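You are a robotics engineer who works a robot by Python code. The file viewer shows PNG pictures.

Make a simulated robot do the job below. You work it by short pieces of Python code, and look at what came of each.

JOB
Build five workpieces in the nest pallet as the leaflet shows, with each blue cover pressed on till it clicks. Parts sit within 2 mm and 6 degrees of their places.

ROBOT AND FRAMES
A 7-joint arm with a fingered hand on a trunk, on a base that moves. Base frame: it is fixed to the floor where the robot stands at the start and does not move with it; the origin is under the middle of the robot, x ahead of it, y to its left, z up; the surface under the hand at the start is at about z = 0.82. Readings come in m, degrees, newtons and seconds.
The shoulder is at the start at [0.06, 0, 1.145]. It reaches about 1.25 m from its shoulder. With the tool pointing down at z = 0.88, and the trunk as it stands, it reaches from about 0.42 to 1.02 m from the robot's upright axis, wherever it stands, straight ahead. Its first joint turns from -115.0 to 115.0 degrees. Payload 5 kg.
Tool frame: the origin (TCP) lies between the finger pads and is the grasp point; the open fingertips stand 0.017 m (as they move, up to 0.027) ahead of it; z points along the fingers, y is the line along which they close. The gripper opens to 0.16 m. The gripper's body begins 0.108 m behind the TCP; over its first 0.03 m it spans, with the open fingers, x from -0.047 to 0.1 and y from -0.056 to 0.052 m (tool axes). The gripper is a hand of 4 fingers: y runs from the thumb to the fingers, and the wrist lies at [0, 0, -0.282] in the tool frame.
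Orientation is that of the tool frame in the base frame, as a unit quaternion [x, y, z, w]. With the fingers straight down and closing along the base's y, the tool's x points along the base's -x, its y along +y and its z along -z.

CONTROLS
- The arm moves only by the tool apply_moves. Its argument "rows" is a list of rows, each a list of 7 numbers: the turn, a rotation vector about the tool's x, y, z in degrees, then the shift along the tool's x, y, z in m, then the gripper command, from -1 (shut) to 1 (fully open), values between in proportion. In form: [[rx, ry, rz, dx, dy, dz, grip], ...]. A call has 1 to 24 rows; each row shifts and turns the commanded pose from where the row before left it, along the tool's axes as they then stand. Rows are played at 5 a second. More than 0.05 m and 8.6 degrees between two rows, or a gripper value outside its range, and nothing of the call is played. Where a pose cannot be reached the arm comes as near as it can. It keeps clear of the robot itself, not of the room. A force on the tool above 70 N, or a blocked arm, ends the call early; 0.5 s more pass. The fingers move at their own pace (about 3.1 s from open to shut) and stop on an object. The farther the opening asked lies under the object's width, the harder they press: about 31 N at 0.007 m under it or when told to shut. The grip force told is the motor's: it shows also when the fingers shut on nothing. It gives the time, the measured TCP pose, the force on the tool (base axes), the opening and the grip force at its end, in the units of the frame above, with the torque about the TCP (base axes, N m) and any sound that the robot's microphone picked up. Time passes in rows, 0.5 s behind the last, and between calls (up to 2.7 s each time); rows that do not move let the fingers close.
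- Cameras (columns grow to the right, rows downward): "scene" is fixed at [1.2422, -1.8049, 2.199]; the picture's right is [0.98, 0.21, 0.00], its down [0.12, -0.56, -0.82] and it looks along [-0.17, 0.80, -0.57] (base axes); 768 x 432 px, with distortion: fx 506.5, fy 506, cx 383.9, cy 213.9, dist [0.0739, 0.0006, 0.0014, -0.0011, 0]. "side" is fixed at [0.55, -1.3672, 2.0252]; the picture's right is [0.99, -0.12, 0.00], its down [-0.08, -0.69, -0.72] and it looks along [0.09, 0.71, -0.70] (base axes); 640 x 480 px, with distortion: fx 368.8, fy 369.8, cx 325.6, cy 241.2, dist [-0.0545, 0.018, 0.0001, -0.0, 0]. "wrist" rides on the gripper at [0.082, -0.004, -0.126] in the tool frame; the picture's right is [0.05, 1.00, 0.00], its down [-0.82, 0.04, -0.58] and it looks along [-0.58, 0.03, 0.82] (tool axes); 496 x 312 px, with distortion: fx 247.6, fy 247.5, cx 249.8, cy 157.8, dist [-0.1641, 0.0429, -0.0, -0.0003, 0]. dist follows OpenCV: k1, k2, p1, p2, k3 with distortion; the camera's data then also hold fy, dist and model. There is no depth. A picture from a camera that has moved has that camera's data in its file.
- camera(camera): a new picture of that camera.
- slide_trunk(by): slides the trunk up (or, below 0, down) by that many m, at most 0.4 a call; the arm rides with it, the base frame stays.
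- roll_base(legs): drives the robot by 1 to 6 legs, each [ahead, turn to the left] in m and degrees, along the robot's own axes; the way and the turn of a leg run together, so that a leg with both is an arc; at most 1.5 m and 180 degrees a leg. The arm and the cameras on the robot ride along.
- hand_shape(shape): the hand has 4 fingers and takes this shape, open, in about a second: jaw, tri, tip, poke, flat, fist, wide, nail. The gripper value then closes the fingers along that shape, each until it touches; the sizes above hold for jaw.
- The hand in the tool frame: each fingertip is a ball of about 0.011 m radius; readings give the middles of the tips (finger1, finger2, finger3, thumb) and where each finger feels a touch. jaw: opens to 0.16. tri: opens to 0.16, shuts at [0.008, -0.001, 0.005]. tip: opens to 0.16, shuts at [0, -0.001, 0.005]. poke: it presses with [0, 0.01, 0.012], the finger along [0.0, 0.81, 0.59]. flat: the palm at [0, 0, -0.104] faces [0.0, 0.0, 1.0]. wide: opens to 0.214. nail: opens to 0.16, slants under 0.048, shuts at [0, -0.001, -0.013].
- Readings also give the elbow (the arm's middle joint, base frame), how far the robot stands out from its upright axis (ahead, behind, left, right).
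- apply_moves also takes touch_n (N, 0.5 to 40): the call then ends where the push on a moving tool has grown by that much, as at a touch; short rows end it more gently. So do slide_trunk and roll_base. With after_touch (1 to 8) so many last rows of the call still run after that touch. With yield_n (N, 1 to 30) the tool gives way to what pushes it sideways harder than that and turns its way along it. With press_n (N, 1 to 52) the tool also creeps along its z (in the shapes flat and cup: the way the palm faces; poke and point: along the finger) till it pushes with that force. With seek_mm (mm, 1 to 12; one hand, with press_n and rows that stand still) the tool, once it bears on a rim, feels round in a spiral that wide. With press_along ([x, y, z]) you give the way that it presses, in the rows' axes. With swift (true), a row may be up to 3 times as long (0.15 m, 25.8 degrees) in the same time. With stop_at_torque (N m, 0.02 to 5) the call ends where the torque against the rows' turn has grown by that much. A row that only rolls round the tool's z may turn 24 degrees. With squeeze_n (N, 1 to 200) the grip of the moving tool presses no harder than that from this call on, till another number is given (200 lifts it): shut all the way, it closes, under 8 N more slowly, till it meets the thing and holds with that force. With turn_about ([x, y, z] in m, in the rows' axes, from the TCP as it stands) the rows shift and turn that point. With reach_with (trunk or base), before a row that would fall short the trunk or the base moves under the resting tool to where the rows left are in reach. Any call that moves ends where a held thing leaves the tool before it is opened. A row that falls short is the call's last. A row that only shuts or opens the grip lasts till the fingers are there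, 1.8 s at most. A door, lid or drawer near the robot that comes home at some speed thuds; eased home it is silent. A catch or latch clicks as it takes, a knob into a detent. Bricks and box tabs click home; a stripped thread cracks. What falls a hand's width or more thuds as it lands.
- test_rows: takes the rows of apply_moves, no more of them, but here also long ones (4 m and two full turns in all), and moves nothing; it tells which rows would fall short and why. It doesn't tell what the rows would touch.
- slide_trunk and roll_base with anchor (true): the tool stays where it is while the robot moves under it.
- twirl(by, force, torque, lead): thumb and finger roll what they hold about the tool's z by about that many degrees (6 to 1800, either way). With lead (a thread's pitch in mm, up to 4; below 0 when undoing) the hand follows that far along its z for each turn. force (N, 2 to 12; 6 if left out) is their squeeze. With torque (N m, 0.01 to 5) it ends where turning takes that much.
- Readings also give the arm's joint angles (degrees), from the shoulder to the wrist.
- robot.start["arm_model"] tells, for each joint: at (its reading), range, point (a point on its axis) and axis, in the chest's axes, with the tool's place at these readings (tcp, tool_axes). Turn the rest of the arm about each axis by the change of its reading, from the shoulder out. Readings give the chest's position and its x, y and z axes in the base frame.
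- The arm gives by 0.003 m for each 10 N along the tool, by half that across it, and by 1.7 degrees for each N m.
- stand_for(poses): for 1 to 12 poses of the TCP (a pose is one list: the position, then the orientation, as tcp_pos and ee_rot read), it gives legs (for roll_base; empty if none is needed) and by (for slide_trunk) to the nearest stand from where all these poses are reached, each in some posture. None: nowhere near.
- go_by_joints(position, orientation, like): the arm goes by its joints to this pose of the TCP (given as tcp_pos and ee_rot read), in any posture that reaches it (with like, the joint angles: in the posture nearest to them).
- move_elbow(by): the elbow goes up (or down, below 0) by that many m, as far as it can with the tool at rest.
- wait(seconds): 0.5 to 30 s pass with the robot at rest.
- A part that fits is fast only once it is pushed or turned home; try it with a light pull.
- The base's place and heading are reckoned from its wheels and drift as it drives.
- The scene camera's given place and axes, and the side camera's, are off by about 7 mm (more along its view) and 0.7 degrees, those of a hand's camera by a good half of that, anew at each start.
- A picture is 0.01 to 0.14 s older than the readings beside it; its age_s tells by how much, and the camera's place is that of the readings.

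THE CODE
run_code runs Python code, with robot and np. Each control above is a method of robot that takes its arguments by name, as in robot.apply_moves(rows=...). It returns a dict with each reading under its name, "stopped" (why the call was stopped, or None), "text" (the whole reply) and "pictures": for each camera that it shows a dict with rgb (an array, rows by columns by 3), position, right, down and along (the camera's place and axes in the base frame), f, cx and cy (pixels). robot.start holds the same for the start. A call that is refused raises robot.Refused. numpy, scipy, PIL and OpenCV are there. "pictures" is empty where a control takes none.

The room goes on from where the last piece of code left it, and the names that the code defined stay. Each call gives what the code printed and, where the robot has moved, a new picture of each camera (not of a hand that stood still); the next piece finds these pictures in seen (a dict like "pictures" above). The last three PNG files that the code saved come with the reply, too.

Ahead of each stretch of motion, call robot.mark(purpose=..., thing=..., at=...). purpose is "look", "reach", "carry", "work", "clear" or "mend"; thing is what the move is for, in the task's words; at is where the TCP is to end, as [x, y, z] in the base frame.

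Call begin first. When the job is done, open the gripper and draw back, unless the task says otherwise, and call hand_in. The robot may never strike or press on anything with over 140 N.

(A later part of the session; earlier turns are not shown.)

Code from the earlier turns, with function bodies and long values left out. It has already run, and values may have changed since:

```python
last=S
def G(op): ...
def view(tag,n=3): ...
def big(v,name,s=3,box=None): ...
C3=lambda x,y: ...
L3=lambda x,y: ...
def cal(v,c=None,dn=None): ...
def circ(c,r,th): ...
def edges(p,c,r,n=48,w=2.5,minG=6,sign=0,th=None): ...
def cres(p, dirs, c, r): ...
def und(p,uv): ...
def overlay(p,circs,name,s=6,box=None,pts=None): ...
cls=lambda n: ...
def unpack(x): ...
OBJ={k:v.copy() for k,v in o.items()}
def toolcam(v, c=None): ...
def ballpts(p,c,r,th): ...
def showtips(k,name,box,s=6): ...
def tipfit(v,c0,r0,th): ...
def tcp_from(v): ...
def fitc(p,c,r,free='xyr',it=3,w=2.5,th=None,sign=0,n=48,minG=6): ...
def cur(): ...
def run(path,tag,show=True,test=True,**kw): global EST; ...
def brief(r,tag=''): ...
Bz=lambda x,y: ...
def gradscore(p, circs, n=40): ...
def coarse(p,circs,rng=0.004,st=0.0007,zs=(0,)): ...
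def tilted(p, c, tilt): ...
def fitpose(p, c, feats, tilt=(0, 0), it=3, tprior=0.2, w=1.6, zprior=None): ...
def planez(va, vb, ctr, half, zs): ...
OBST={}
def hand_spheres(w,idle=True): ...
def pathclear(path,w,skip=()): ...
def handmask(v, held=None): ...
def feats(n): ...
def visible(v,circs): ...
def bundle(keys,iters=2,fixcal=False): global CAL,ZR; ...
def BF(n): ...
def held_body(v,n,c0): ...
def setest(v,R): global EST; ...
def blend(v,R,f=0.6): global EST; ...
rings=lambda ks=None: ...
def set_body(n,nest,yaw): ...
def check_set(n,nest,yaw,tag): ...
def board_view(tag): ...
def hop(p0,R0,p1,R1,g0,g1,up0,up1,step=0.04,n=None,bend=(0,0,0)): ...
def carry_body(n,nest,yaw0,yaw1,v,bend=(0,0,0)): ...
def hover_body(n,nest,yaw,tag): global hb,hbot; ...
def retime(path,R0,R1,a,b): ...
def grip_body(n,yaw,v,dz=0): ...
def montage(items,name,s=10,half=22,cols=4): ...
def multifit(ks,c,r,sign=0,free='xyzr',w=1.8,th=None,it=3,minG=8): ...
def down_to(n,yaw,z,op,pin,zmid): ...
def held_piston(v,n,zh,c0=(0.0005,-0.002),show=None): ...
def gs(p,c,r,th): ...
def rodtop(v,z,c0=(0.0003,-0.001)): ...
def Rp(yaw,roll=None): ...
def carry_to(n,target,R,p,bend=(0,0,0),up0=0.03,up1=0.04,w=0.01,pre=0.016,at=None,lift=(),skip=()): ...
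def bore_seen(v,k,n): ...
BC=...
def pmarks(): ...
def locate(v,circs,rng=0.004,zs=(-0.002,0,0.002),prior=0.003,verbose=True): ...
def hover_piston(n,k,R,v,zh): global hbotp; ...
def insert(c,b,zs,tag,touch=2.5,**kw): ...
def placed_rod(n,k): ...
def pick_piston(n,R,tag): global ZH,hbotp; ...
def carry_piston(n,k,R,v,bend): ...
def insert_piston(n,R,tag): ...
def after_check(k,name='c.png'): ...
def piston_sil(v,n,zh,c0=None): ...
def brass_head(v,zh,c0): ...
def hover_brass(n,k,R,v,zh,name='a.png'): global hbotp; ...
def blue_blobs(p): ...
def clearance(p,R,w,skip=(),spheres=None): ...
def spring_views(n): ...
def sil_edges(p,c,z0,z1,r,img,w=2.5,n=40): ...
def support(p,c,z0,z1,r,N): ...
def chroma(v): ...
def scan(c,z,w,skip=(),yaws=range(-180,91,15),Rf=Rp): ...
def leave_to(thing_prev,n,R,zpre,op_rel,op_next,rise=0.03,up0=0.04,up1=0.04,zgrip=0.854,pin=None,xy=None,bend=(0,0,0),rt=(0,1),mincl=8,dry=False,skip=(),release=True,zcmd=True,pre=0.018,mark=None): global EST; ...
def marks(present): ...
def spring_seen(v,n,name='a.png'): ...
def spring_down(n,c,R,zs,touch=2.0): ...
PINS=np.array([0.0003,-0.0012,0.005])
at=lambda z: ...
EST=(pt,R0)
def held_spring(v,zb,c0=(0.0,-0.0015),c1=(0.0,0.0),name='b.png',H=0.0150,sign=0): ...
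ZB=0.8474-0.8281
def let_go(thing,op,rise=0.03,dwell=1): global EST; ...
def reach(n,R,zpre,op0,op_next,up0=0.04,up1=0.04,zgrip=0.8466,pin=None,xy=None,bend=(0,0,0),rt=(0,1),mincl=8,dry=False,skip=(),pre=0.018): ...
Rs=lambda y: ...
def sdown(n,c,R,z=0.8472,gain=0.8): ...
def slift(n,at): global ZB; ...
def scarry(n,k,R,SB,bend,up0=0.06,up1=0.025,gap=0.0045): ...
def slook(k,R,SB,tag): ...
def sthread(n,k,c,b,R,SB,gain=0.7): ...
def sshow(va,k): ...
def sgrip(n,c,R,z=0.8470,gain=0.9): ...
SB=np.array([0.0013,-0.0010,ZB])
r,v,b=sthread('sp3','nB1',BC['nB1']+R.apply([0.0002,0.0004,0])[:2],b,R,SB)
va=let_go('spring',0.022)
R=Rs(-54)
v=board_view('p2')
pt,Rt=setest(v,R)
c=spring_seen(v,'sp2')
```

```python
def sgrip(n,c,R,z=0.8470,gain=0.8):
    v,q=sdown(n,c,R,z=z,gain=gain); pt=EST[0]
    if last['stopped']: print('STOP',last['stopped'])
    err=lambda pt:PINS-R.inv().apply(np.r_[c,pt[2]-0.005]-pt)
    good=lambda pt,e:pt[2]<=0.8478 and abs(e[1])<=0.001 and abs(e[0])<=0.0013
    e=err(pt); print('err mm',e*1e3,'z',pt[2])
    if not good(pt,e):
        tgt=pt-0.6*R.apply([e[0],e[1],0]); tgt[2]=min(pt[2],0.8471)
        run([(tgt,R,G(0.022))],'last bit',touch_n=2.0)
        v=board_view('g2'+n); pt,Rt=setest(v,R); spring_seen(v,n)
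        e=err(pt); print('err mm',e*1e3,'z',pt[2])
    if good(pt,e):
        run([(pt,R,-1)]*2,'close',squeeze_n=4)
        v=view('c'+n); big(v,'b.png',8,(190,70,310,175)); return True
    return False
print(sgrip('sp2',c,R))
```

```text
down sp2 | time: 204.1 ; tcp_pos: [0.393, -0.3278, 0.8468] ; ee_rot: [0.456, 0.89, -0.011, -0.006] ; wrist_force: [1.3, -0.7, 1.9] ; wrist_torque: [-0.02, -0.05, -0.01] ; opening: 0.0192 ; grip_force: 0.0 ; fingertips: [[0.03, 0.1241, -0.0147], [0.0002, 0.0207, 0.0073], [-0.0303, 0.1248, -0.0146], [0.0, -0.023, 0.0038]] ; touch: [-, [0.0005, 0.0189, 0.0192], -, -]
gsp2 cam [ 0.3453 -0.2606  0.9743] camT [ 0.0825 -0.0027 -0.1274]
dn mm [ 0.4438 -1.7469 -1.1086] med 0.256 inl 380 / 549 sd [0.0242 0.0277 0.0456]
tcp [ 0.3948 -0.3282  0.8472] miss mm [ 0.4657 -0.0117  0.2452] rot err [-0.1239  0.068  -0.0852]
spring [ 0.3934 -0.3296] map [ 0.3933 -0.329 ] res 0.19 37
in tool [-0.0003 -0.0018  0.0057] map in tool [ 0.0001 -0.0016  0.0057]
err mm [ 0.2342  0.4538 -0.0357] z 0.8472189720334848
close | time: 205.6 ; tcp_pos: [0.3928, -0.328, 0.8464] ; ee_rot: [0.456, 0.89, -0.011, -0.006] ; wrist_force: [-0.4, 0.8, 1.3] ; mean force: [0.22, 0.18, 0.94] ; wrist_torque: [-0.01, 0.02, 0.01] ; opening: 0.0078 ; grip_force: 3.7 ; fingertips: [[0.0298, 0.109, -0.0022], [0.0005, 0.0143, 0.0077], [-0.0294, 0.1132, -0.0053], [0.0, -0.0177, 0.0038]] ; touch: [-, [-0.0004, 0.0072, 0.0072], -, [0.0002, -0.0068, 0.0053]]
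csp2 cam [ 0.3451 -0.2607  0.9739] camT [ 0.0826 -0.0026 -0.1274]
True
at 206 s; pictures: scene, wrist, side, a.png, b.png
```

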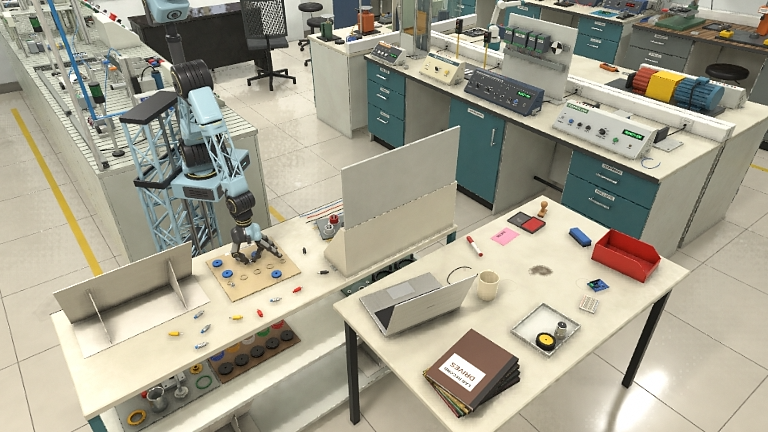

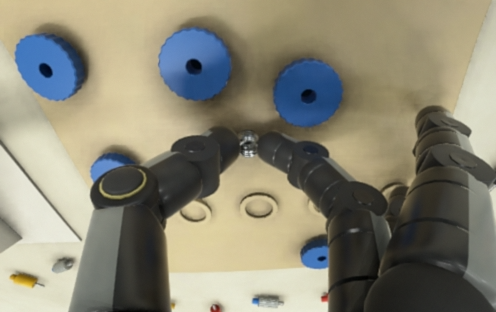

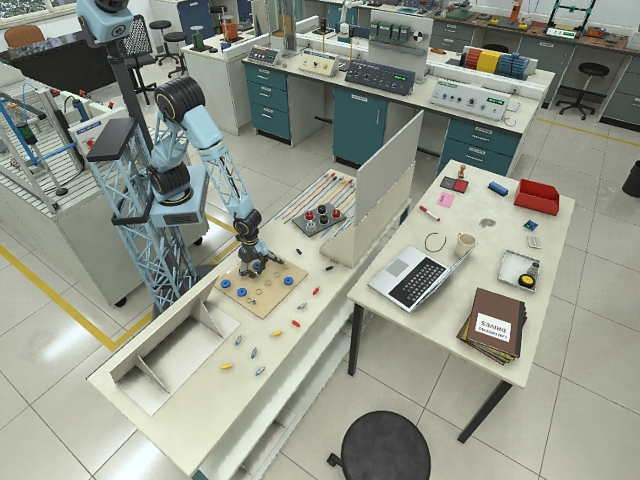

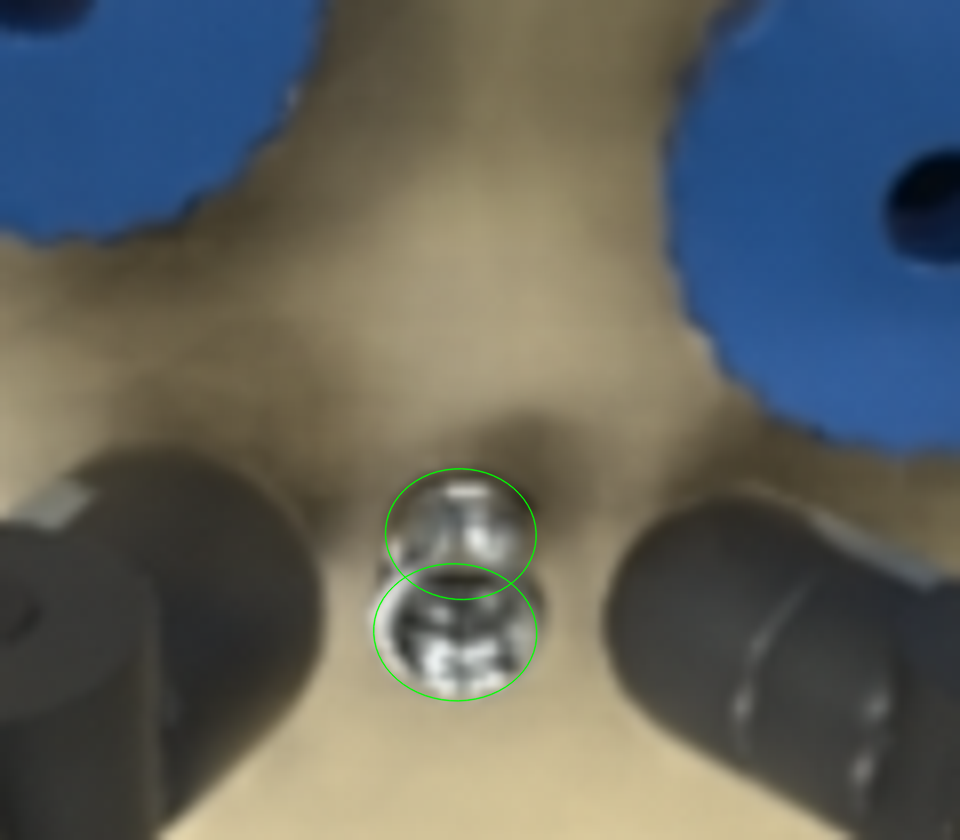

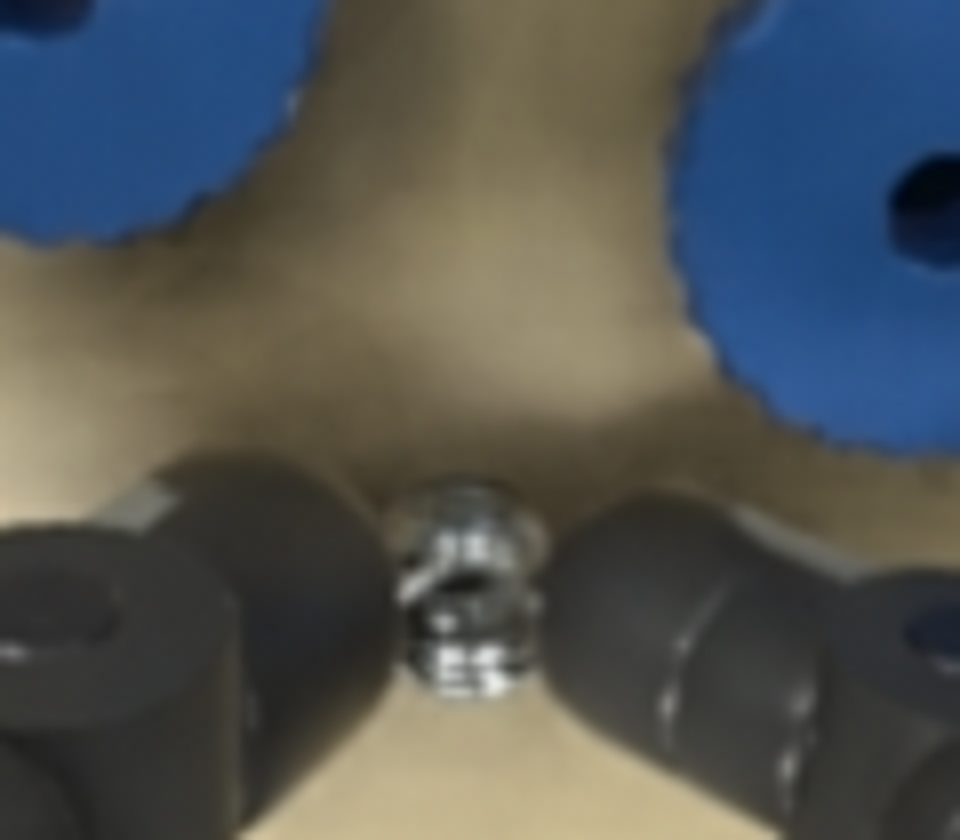

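```python
sb,st,ax=slift('sp2',[*BC['nR2'],0.885])
import shutil; shutil.copy('b.png','c.png')
if abs(np.degrees(ax[1]))<4 and abs(np.degrees(ax[0])+4)<4 and abs(sb[0])<0.002:
    SB=np.array([sb[0]+0.0003,sb[1],ZB]); R=Rs(-60)
    v,b=scarry('sp2','nR2',R,SB,bend=(-0.02,0.02,0),up1=0.03)
```

```text
lift sp2 | time: 206.8 ; tcp_pos: [0.3941, -0.3284, 0.8825] ; ee_rot: [0.456, 0.89, -0.012, -0.005] ; wrist_force: [0.4, 0.4, -0.2] ; wrist_torque: [-0.02, -0.04, 0.0] ; opening: 0.0076 ; grip_force: 4.0 ; fingertips: [[0.0299, 0.105, -0.0013], [0.0005, 0.0143, 0.0077], [-0.0296, 0.1069, -0.0014], [0.0, -0.0177, 0.0038]] ; touch: [-, [0.0, 0.0072, 0.0058], -, [-0.0002, -0.007, 0.005]]
tsp2 cam [ 0.3453 -0.2617  1.0083] camT [ 0.0824 -0.0039 -0.1259]
dn mm [ 0.8703 -0.8273 -1.0345] med 0.198 inl 359 / 442 sd [0.0226 0.0293 0.0496]
bottom (array([-0.0009, -0.0013,  0.0186]), 0.0066, 0.07026105398885096, 25) top (array([ 0.0012, -0.0009,  0.0036]), 0.0066, 0.28647455133902167, 18) lean deg [-8.0752 -1.4903]
at 207 s; pictures: scene, wrist, side, b.png, a.png, c.png
```

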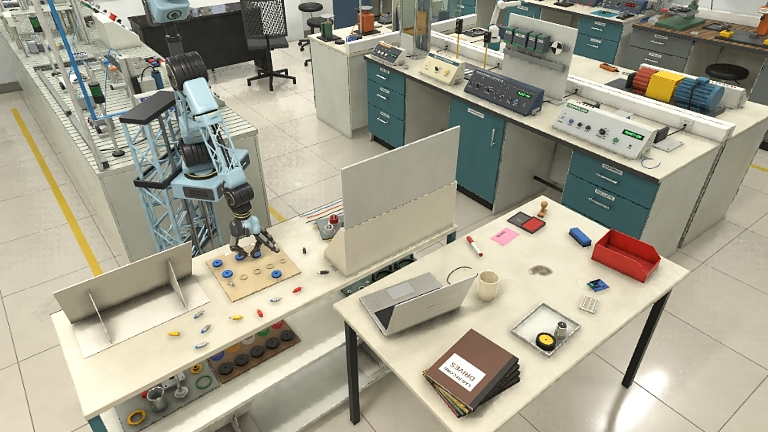

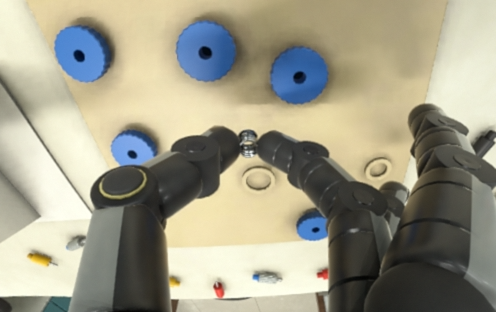

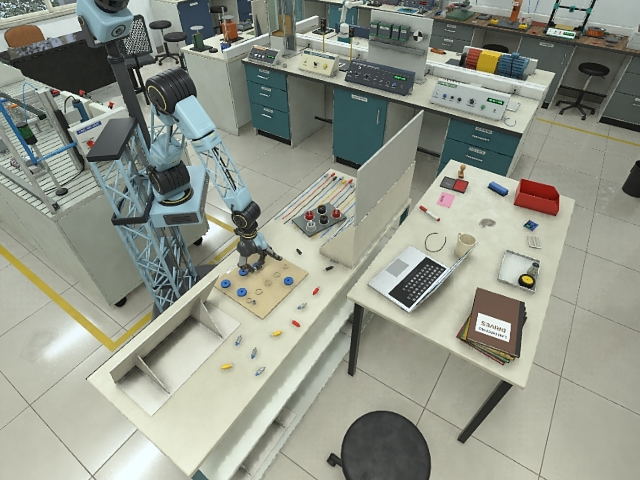

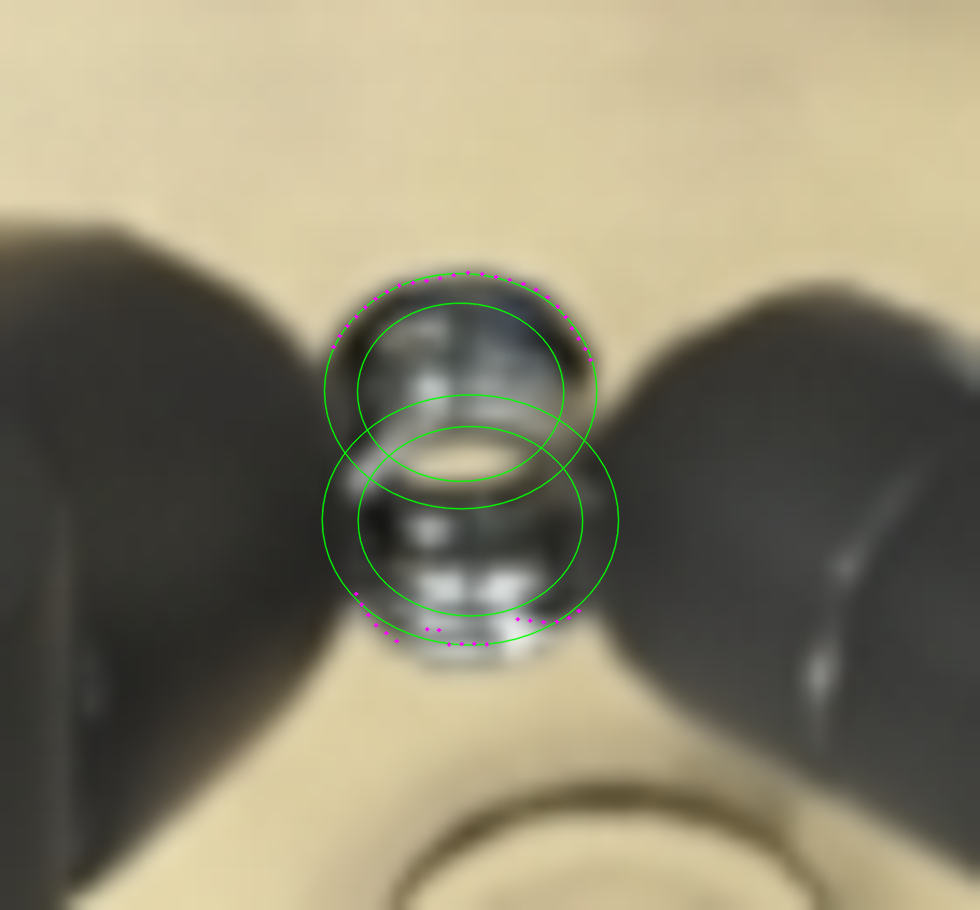

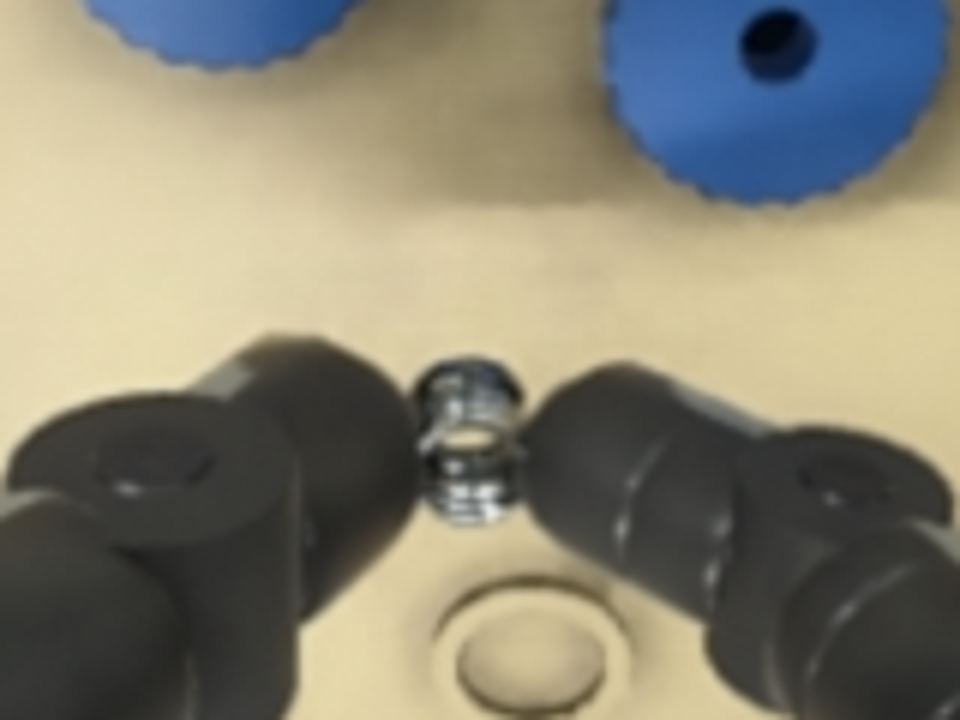

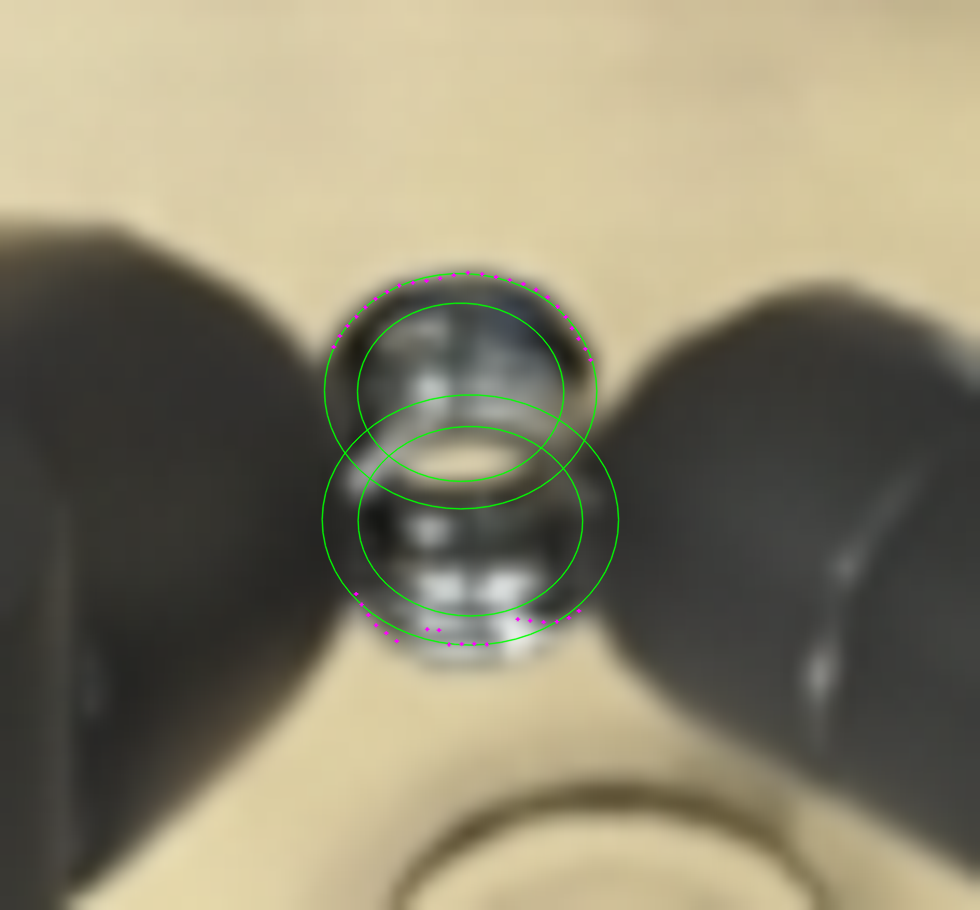

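```python
SB=np.array([-0.0005,-0.0013,ZB]); R=Rs(-60)
v,b=scarry('sp2','nR2',R,SB,bend=(-0.02,0.02,0),up1=0.03)
```

```text
place clearance (np.float64(0.009309805030781378), 'blk1')
14 ['0.909', '0.922', '0.929', '0.934', '0.938', '0.941', '0.942', '0.943', '0.943', '0.941', '0.937', '0.922', '0.912', '0.908'] ['52', '64', '73', '79', '87', '71', '52', '40', '40', '41', '37', '23', '14', '11']
carry sp2 | time: 210.1 ; tcp_pos: [0.6538, 0.0062, 0.9092] ; ee_rot: [0.499, 0.866, -0.009, -0.004] ; wrist_force: [1.0, 0.1, 0.0] ; wrist_torque: [-0.02, 0.04, -0.02] ; opening: 0.0076 ; grip_force: 4.2 ; fingertips: [[0.0299, 0.105, -0.0013], [0.0005, 0.0143, 0.0077], [-0.0296, 0.1069, -0.0014], [0.0, -0.0177, 0.0038]] ; touch: [-, [0.0003, 0.0075, 0.0067], -, [-0.0003, -0.0064, 0.0051]]
hsp2 cam [0.6121 0.0766 1.0343] camT [ 0.0816 -0.0032 -0.1252]
dn mm [0.2666 0.3805 0.6205] med 0.148 inl 132 / 165 sd [0.0524 0.0439 0.115 ]
tcp [0.6549 0.0066 0.909 ] miss mm [ 0.9017 -1.6002  0.94  ] rot err [-0.0846 -0.0803  0.1651]
spring bottom world [0.6537 0.0053 0.8899] off mm [ 0.9322 -1.6319]
at 210 s; pictures: scene, wrist, side, a.png
```

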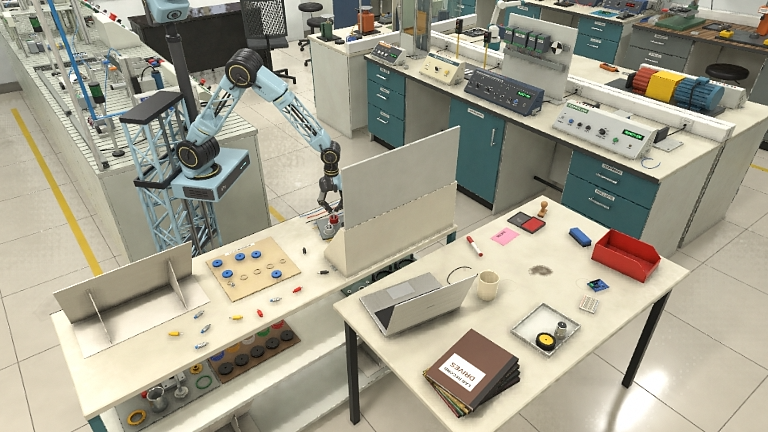

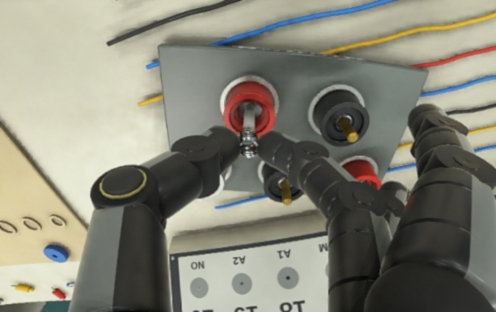

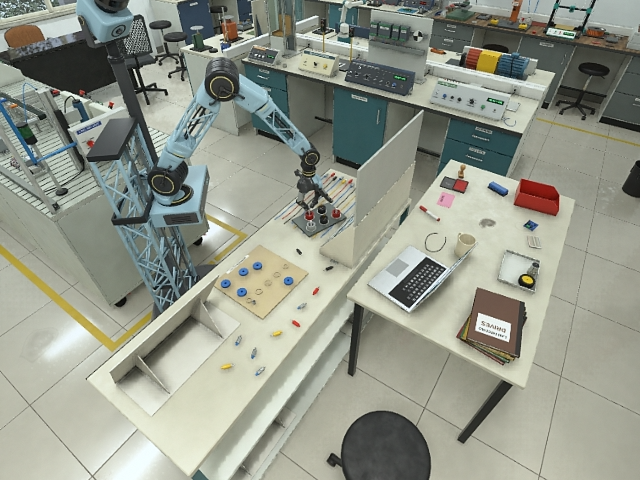

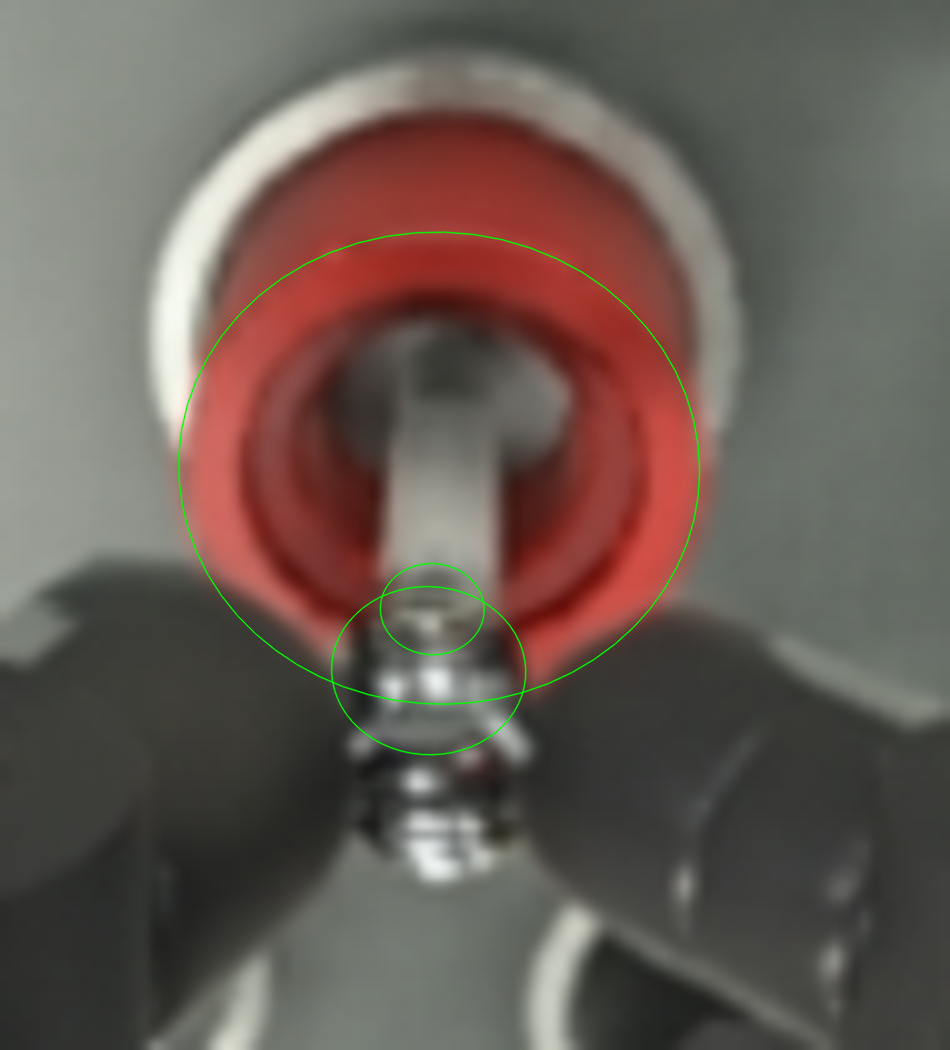

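```python
def splace(n,k,b,R,SB):
    c=BC[k]+R.apply([0.0001,0.0005,0])[:2]
    if np.linalg.norm(c-b[:2])>0.0014:
        insert(b[:2]+0.75*(c-b[:2]),b,[0.8877,0.8863],'align '+n,touch=2.0)
        v,b=slook(k,R,SB,'al'+n)
        if np.linalg.norm(c-b[:2])>0.0014: return None,v,b
    return sthread(n,k,c,b,R,SB,gain=0.65)
r,v,b=splace('sp2','nR2',b,R,SB)
```

```text
align sp2 | time: 210.8 ; tcp_pos: [0.6515, 0.01, 0.9064] ; ee_rot: [0.499, 0.866, -0.009, -0.004] ; wrist_force: [0.0, -0.5, 0.4] ; wrist_torque: [0.04, 0.0, 0.02] ; opening: 0.0076 ; grip_force: 3.6 ; fingertips: [[0.0299, 0.105, -0.0013], [0.0005, 0.0143, 0.0077], [-0.0296, 0.1069, -0.0014], [0.0, -0.0177, 0.0038]] ; touch: [-, [0.0001, 0.0066, 0.0057], -, [-0.0001, -0.0074, 0.0048]]
alsp2 cam [0.6105 0.0801 1.0316] camT [ 0.081  -0.0028 -0.1253]
dn mm [ 1.2814 -0.9628  0.4638] med 0.2 inl 113 / 147 sd [0.0594 0.0538 0.1285]
tcp [0.6542 0.0088 0.9061] miss mm [-0.3073  0.7518  0.6984] rot err [-0.0597 -0.0064  0.1883]
spring bottom world [0.653  0.0075 0.887 ] off mm [0.1889 0.604 ]
thread sp2 | time: 212.5 ; tcp_pos: [0.6527, 0.0087, 0.8857] ; ee_rot: [0.499, 0.867, -0.009, -0.004] ; wrist_force: [-0.2, 0.7, 0.5] ; wrist_torque: [-0.02, -0.04, 0.0] ; opening: 0.0076 ; grip_force: 3.8 ; fingertips: [[0.0299, 0.105, -0.0013], [0.0005, 0.0143, 0.0077], [-0.0296, 0.1069, -0.0014], [0.0, -0.0177, 0.0038]] ; touch: [-, [-0.0002, 0.0066, 0.0058], -, [0.0001, -0.0064, 0.0046]]
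isp2 cam [0.6101 0.079  1.0122] camT [ 0.0819 -0.004  -0.1266]
dn mm [ 1.0594 -0.7032  0.3383] med 0.191 inl 123 / 156 sd [0.0623 0.0526 0.1276]
tcp [0.6537 0.0082 0.8865] miss mm [-0.6086 -0.4023  0.5737] rot err [0.0109 0.0118 0.3352]
spring bottom world [0.6525 0.0069 0.8674] off mm [-0.2964  0.0483]
at 212 s; pictures: scene, wrist, side, a.png
```

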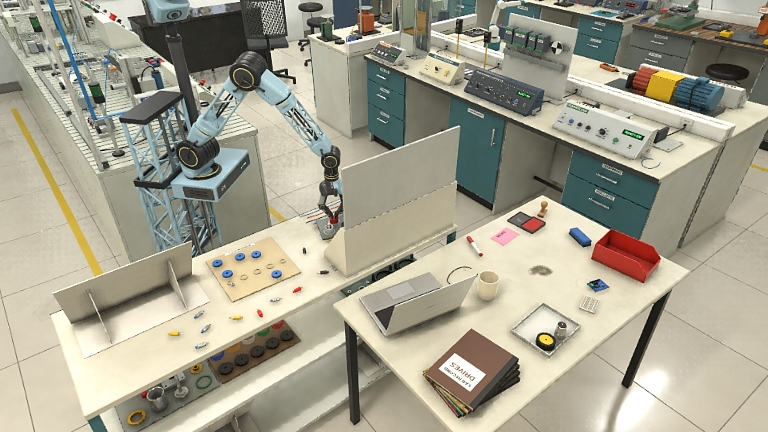

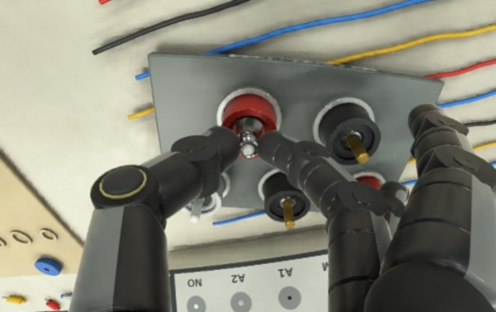

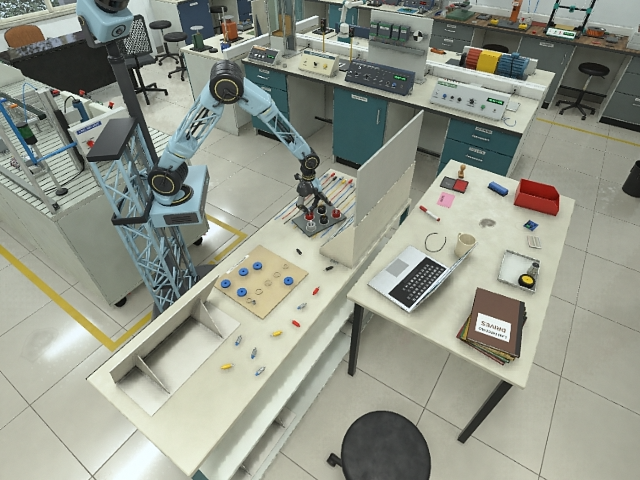

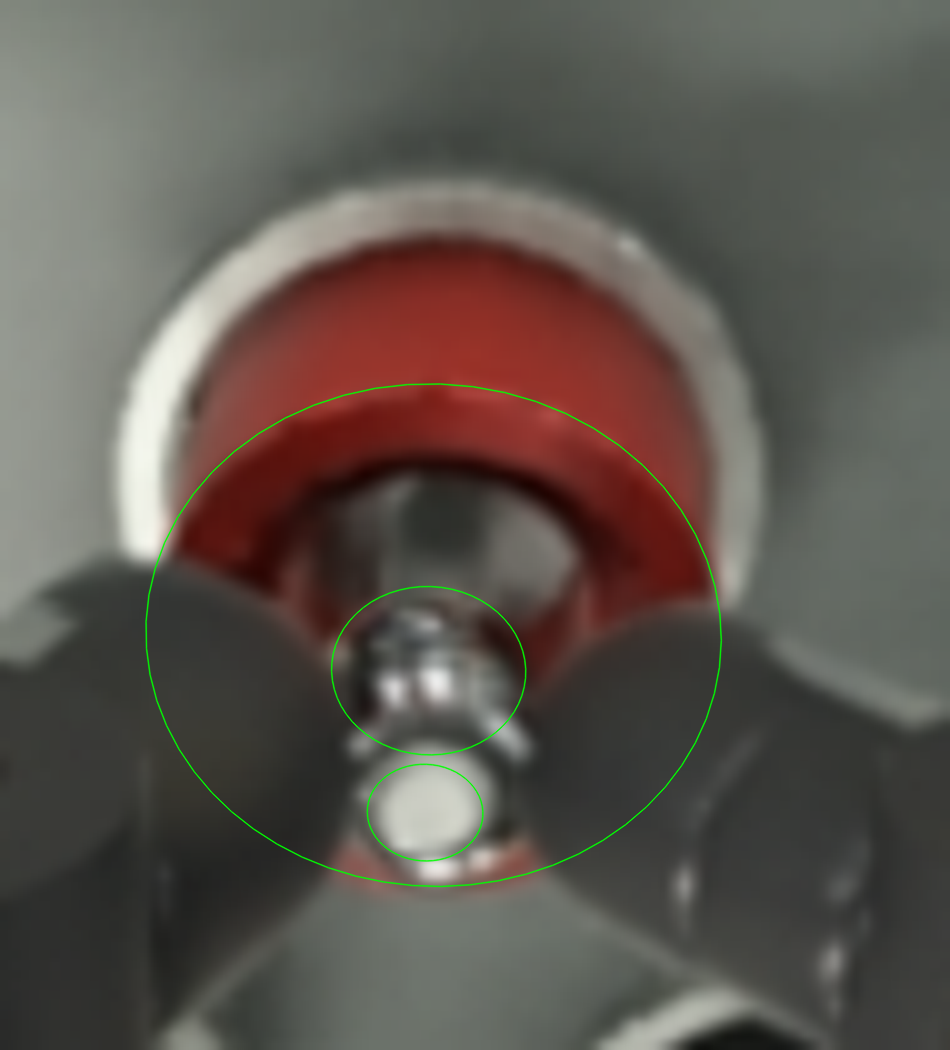

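```python
va=let_go('spring',0.022); OBST.pop('sp2'); sshow(va,'nR2')
print(scan(OBJ['sp1'],0.8466,0.022,('sp1',),yaws=range(-90,1,5),Rf=Rs))
```

```text
release | time: 214.4 ; tcp_pos: [0.651, 0.0109, 0.9161] ; ee_rot: [0.499, 0.867, -0.009, -0.004] ; wrist_force: [-0.3, -0.8, -0.4] ; wrist_torque: [0.0, 0.03, -0.04] ; opening: 0.0224 ; grip_force: 0.0 ; fingertips: [[0.0304, 0.1242, -0.0147], [0.0006, 0.0217, 0.0061], [-0.0297, 0.124, -0.015], [-0.0003, -0.0241, 0.0043]]
after93 cam [0.6097 0.0819 1.041 ] camT [ 0.0819 -0.0025 -0.125 ]
dn mm [ 1.1022 -1.1851  0.937 ] med 0.209 inl 181 / 228 sd [0.0548 0.0466 0.117 ]
(array([0.6531, 0.0079, 0.884 ]), 0.0036, 0.32350113820405624, 19)
-90:-1collarbr1 -85:-0collarbr1 -80:1collarbr1 -75:3collarbr1 -70:4collarbr1 -65:6collarbr1 -60:3collarpis2 -55:-2collarpis2 -50:-3collarpis2 -45:-3collarpis2 -40:-2collarpis2 -35:4collarpis2 -30:9 -25:4collarpis2 -20:-1collarpis2 -15:-3collarpis2 -10:-3collarpis2 -5:-2collarpis2 0:1collarbr1
at 214 s; pictures: scene, wrist, side, a.png, b.png
```

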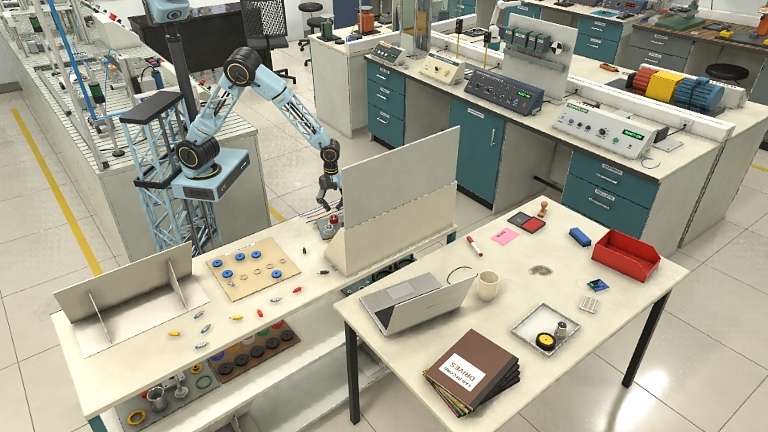

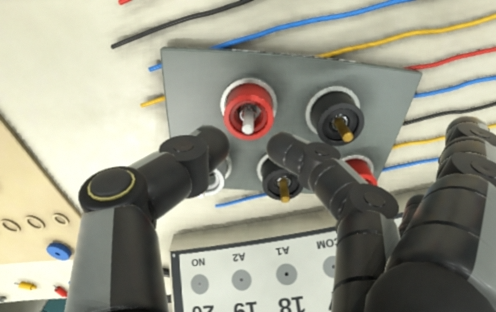

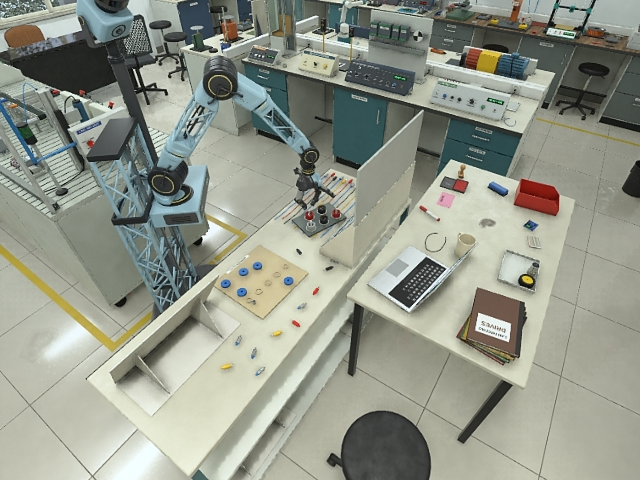

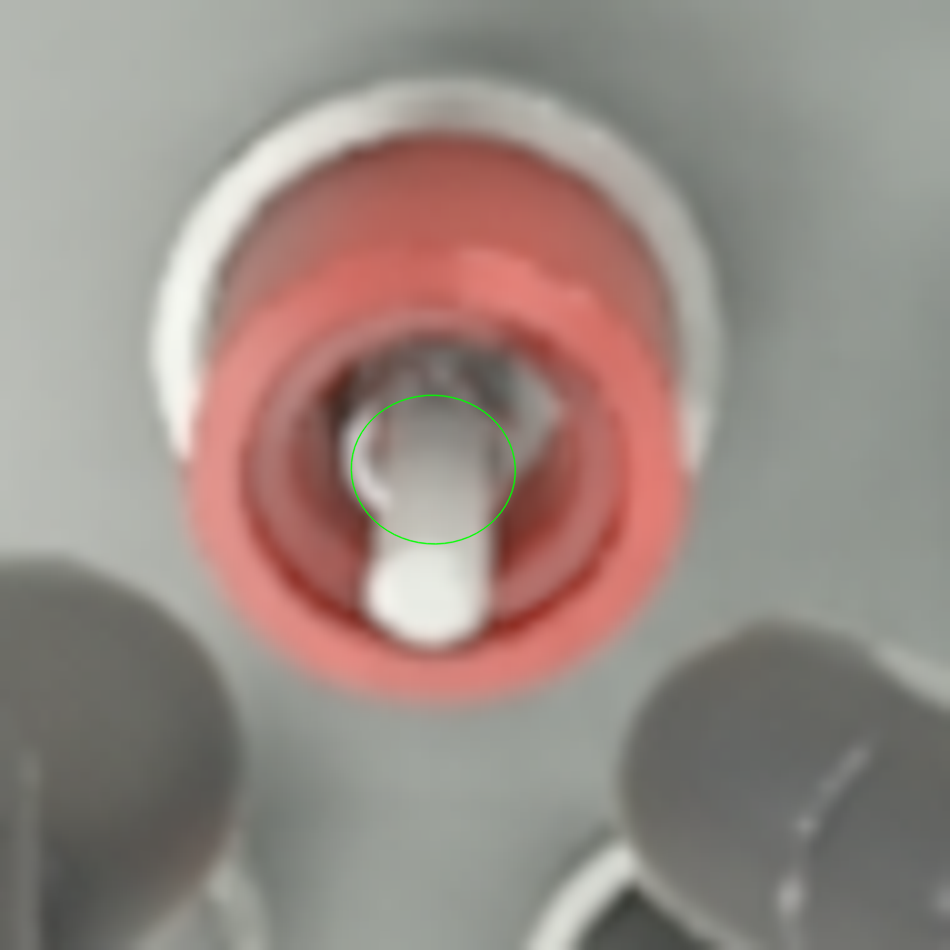

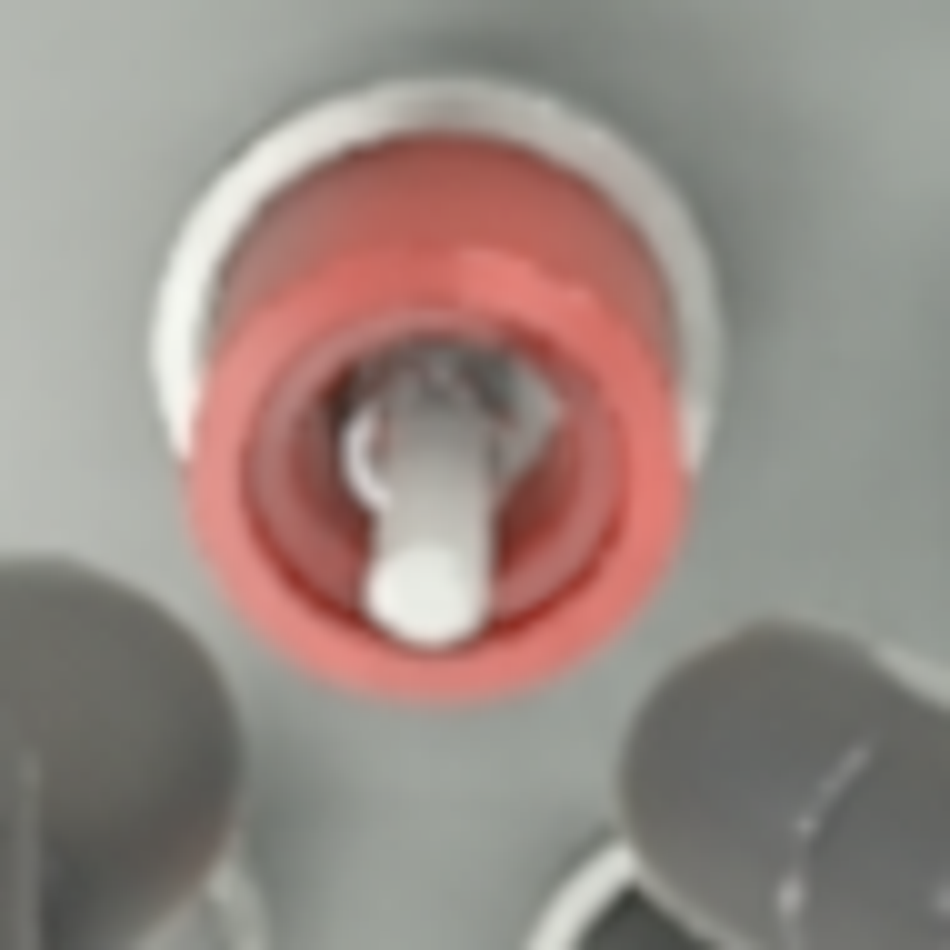

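```python
allo=tuple(OBST)
for y in (-65,-30): print(y,clearance(np.r_[OBJ['sp1'],0.847],Rs(y),0.022,allo),clearance(np.r_[OBJ['sp1'],0.90],Rs(y),0.022,allo))
blend(va,R); R=Rs(-65)
pp=reach('sp1',R,0.864,0.022,0.022,up0=0.025,up1=0.05,bend=(0,0,0),dry=True)
cs=[clearance(q,Q,0.022,allo) for q,Q,g in pp]; print([(round(a*1e3),b) for a,b in cs])
if min(a for a,b in cs)>0.02:
    r=reach('sp1',R,0.864,0.022,0.022,up0=0.025,up1=0.05,bend=(0,0,0))
    v=board_view('p1'); pt,Rt=setest(v,R); c=spring_seen(v,'sp1'); print('in tool',Rt.inv().apply(np.r_[c,0.8416]-pt))
```

```text
-65 (np.float64(0.041150902274115844), 'stand') (np.float64(0.046293397402817335), 'stand')
-30 (np.float64(0.04085835552379491), 'stand') (np.float64(0.04588859987516032), 'stand')
17 ['25', '26', '33', '32', '33', '51', '75', '69', '62', '76', '71', '60', '55', '56', '40', '27', '23']
[(112, 'panel'), (107, 'panel'), (102, 'panel'), (96, 'panel'), (90, 'panel'), (83, 'panel'), (76, 'panel'), (69, 'panel'), (62, 'panel'), (91, 'panel'), (104, 'panel'), (120, 'stand'), (89, 'stand'), (63, 'stand'), (50, 'stand'), (53, 'stand'), (52, 'stand')]
17 ['25', '26', '33', '32', '33', '51', '75', '69', '62', '76', '71', '60', '55', '56', '40', '27', '23']
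above sp1 | time: 218.3 ; tcp_pos: [0.3844, -0.4725, 0.8685] ; ee_rot: [0.537, 0.843, -0.01, -0.007] ; wrist_force: [0.2, -0.2, -0.6] ; wrist_torque: [0.01, -0.02, -0.02] ; opening: 0.0224 ; grip_force: 0.1 ; fingertips: [[0.0304, 0.1242, -0.0147], [0.0006, 0.0217, 0.0061], [-0.03, 0.1251, -0.0146], [-0.0003, -0.0241, 0.0043]]
p1 cam [ 0.3486 -0.3987  0.9947] camT [ 0.0821 -0.0043 -0.126 ]
dn mm [ 0.993  -0.5668 -0.9288] med 0.243 inl 369 / 520 sd [0.0235 0.0193 0.0586]
tcp [ 0.3852 -0.4731  0.8677] miss mm [-1.1486 -0.5425 -1.2713] rot err [-0.0809  0.187   0.1308]
spring [ 0.3845 -0.4732] map [ 0.3851 -0.4728] res 0.36 40
in tool [ 0.0002 -0.0001  0.0261]
at 218 s; pictures: scene, wrist, side, a.png
```

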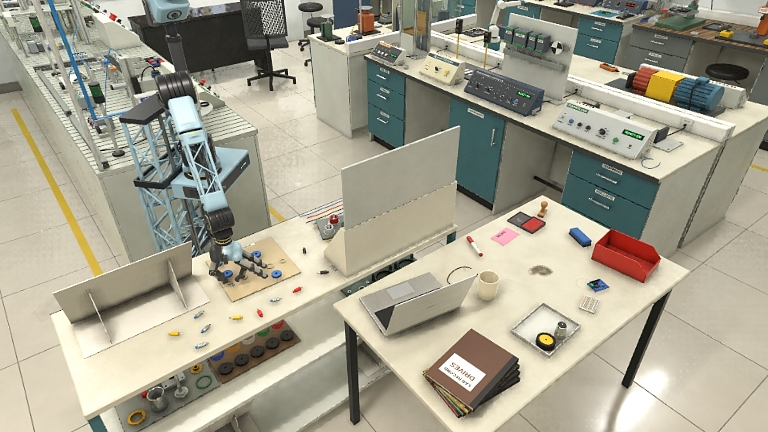

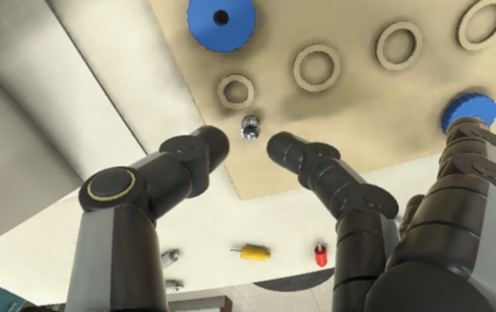

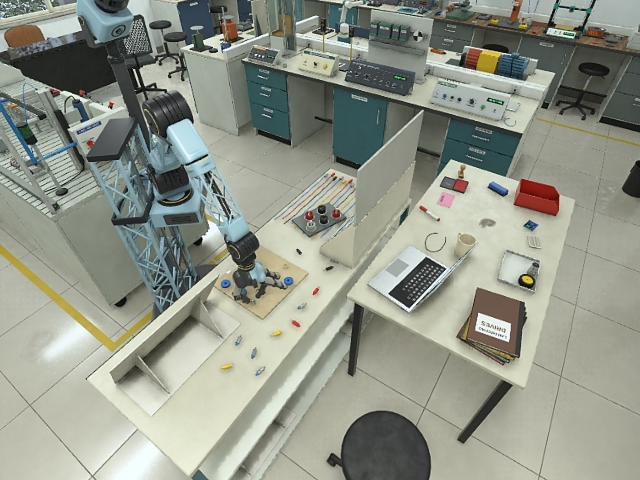

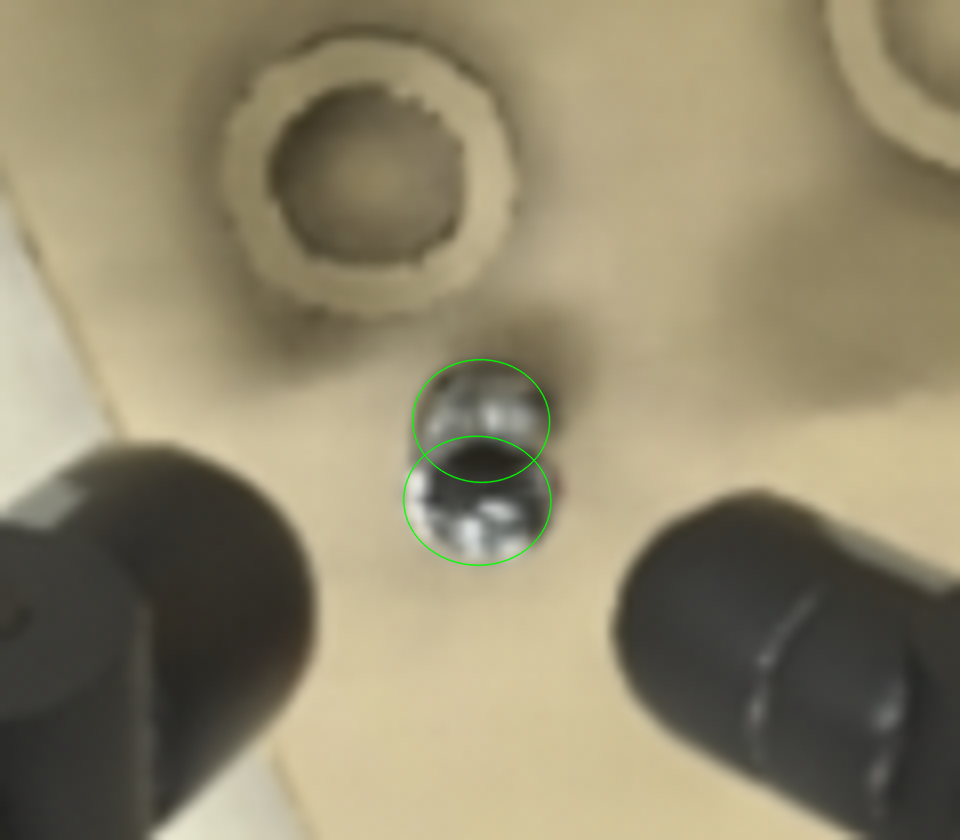

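```python
c=(c+OBJ['sp1'])/2
print(sgrip('sp1',c,R))
```

```text
down sp1 | time: 219.7 ; tcp_pos: [0.3836, -0.4724, 0.8479] ; ee_rot: [0.536, 0.844, -0.01, -0.007] ; wrist_force: [0.0, -0.3, -0.1] ; wrist_torque: [-0.02, 0.0, 0.01] ; opening: 0.0224 ; grip_force: 0.1 ; fingertips: [[0.0304, 0.1242, -0.0147], [0.0006, 0.0217, 0.0061], [-0.03, 0.1251, -0.0146], [-0.0003, -0.0241, 0.0043]]
gsp1 cam [ 0.3502 -0.3979  0.9743] camT [ 0.0818 -0.0016 -0.1263]
dn mm [-0.2158 -0.6562 -1.4054] med 0.304 inl 290 / 450 sd [0.0239 0.0203 0.0549]
tcp [ 0.3857 -0.4724  0.8469] miss mm [-0.254   0.3709 -0.1066] rot err [-0.1243  0.2103  0.2053]
spring [ 0.3847 -0.4731] map [ 0.3851 -0.4728] res 0.31 39
in tool [-0.0001 -0.001   0.0053] map in tool [-0.0001 -0.0009  0.0053]
err mm [ 0.4505 -0.2611 -0.0208] z 0.8468672008667594
close | time: 221.3 ; tcp_pos: [0.3836, -0.4724, 0.848] ; ee_rot: [0.536, 0.844, -0.01, -0.007] ; wrist_force: [0.0, 0.2, 0.9] ; mean force: [0.0, -0.01, 0.29] ; wrist_torque: [-0.01, -0.01, 0.03] ; opening: 0.009 ; grip_force: 4.2 ; fingertips: [[0.03, 0.1084, -0.0018], [-0.0001, 0.0162, 0.0062], [-0.0304, 0.1083, -0.0022], [-0.0005, -0.0169, 0.0038]] ; touch: [-, [0.0002, 0.008, 0.0064], -, [-0.0012, -0.0063, 0.0046]]
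csp1 cam [ 0.3501 -0.3978  0.9745] camT [ 0.0819 -0.0017 -0.1264]
True
at 221 s; pictures: scene, wrist, side, a.png, b.png
```

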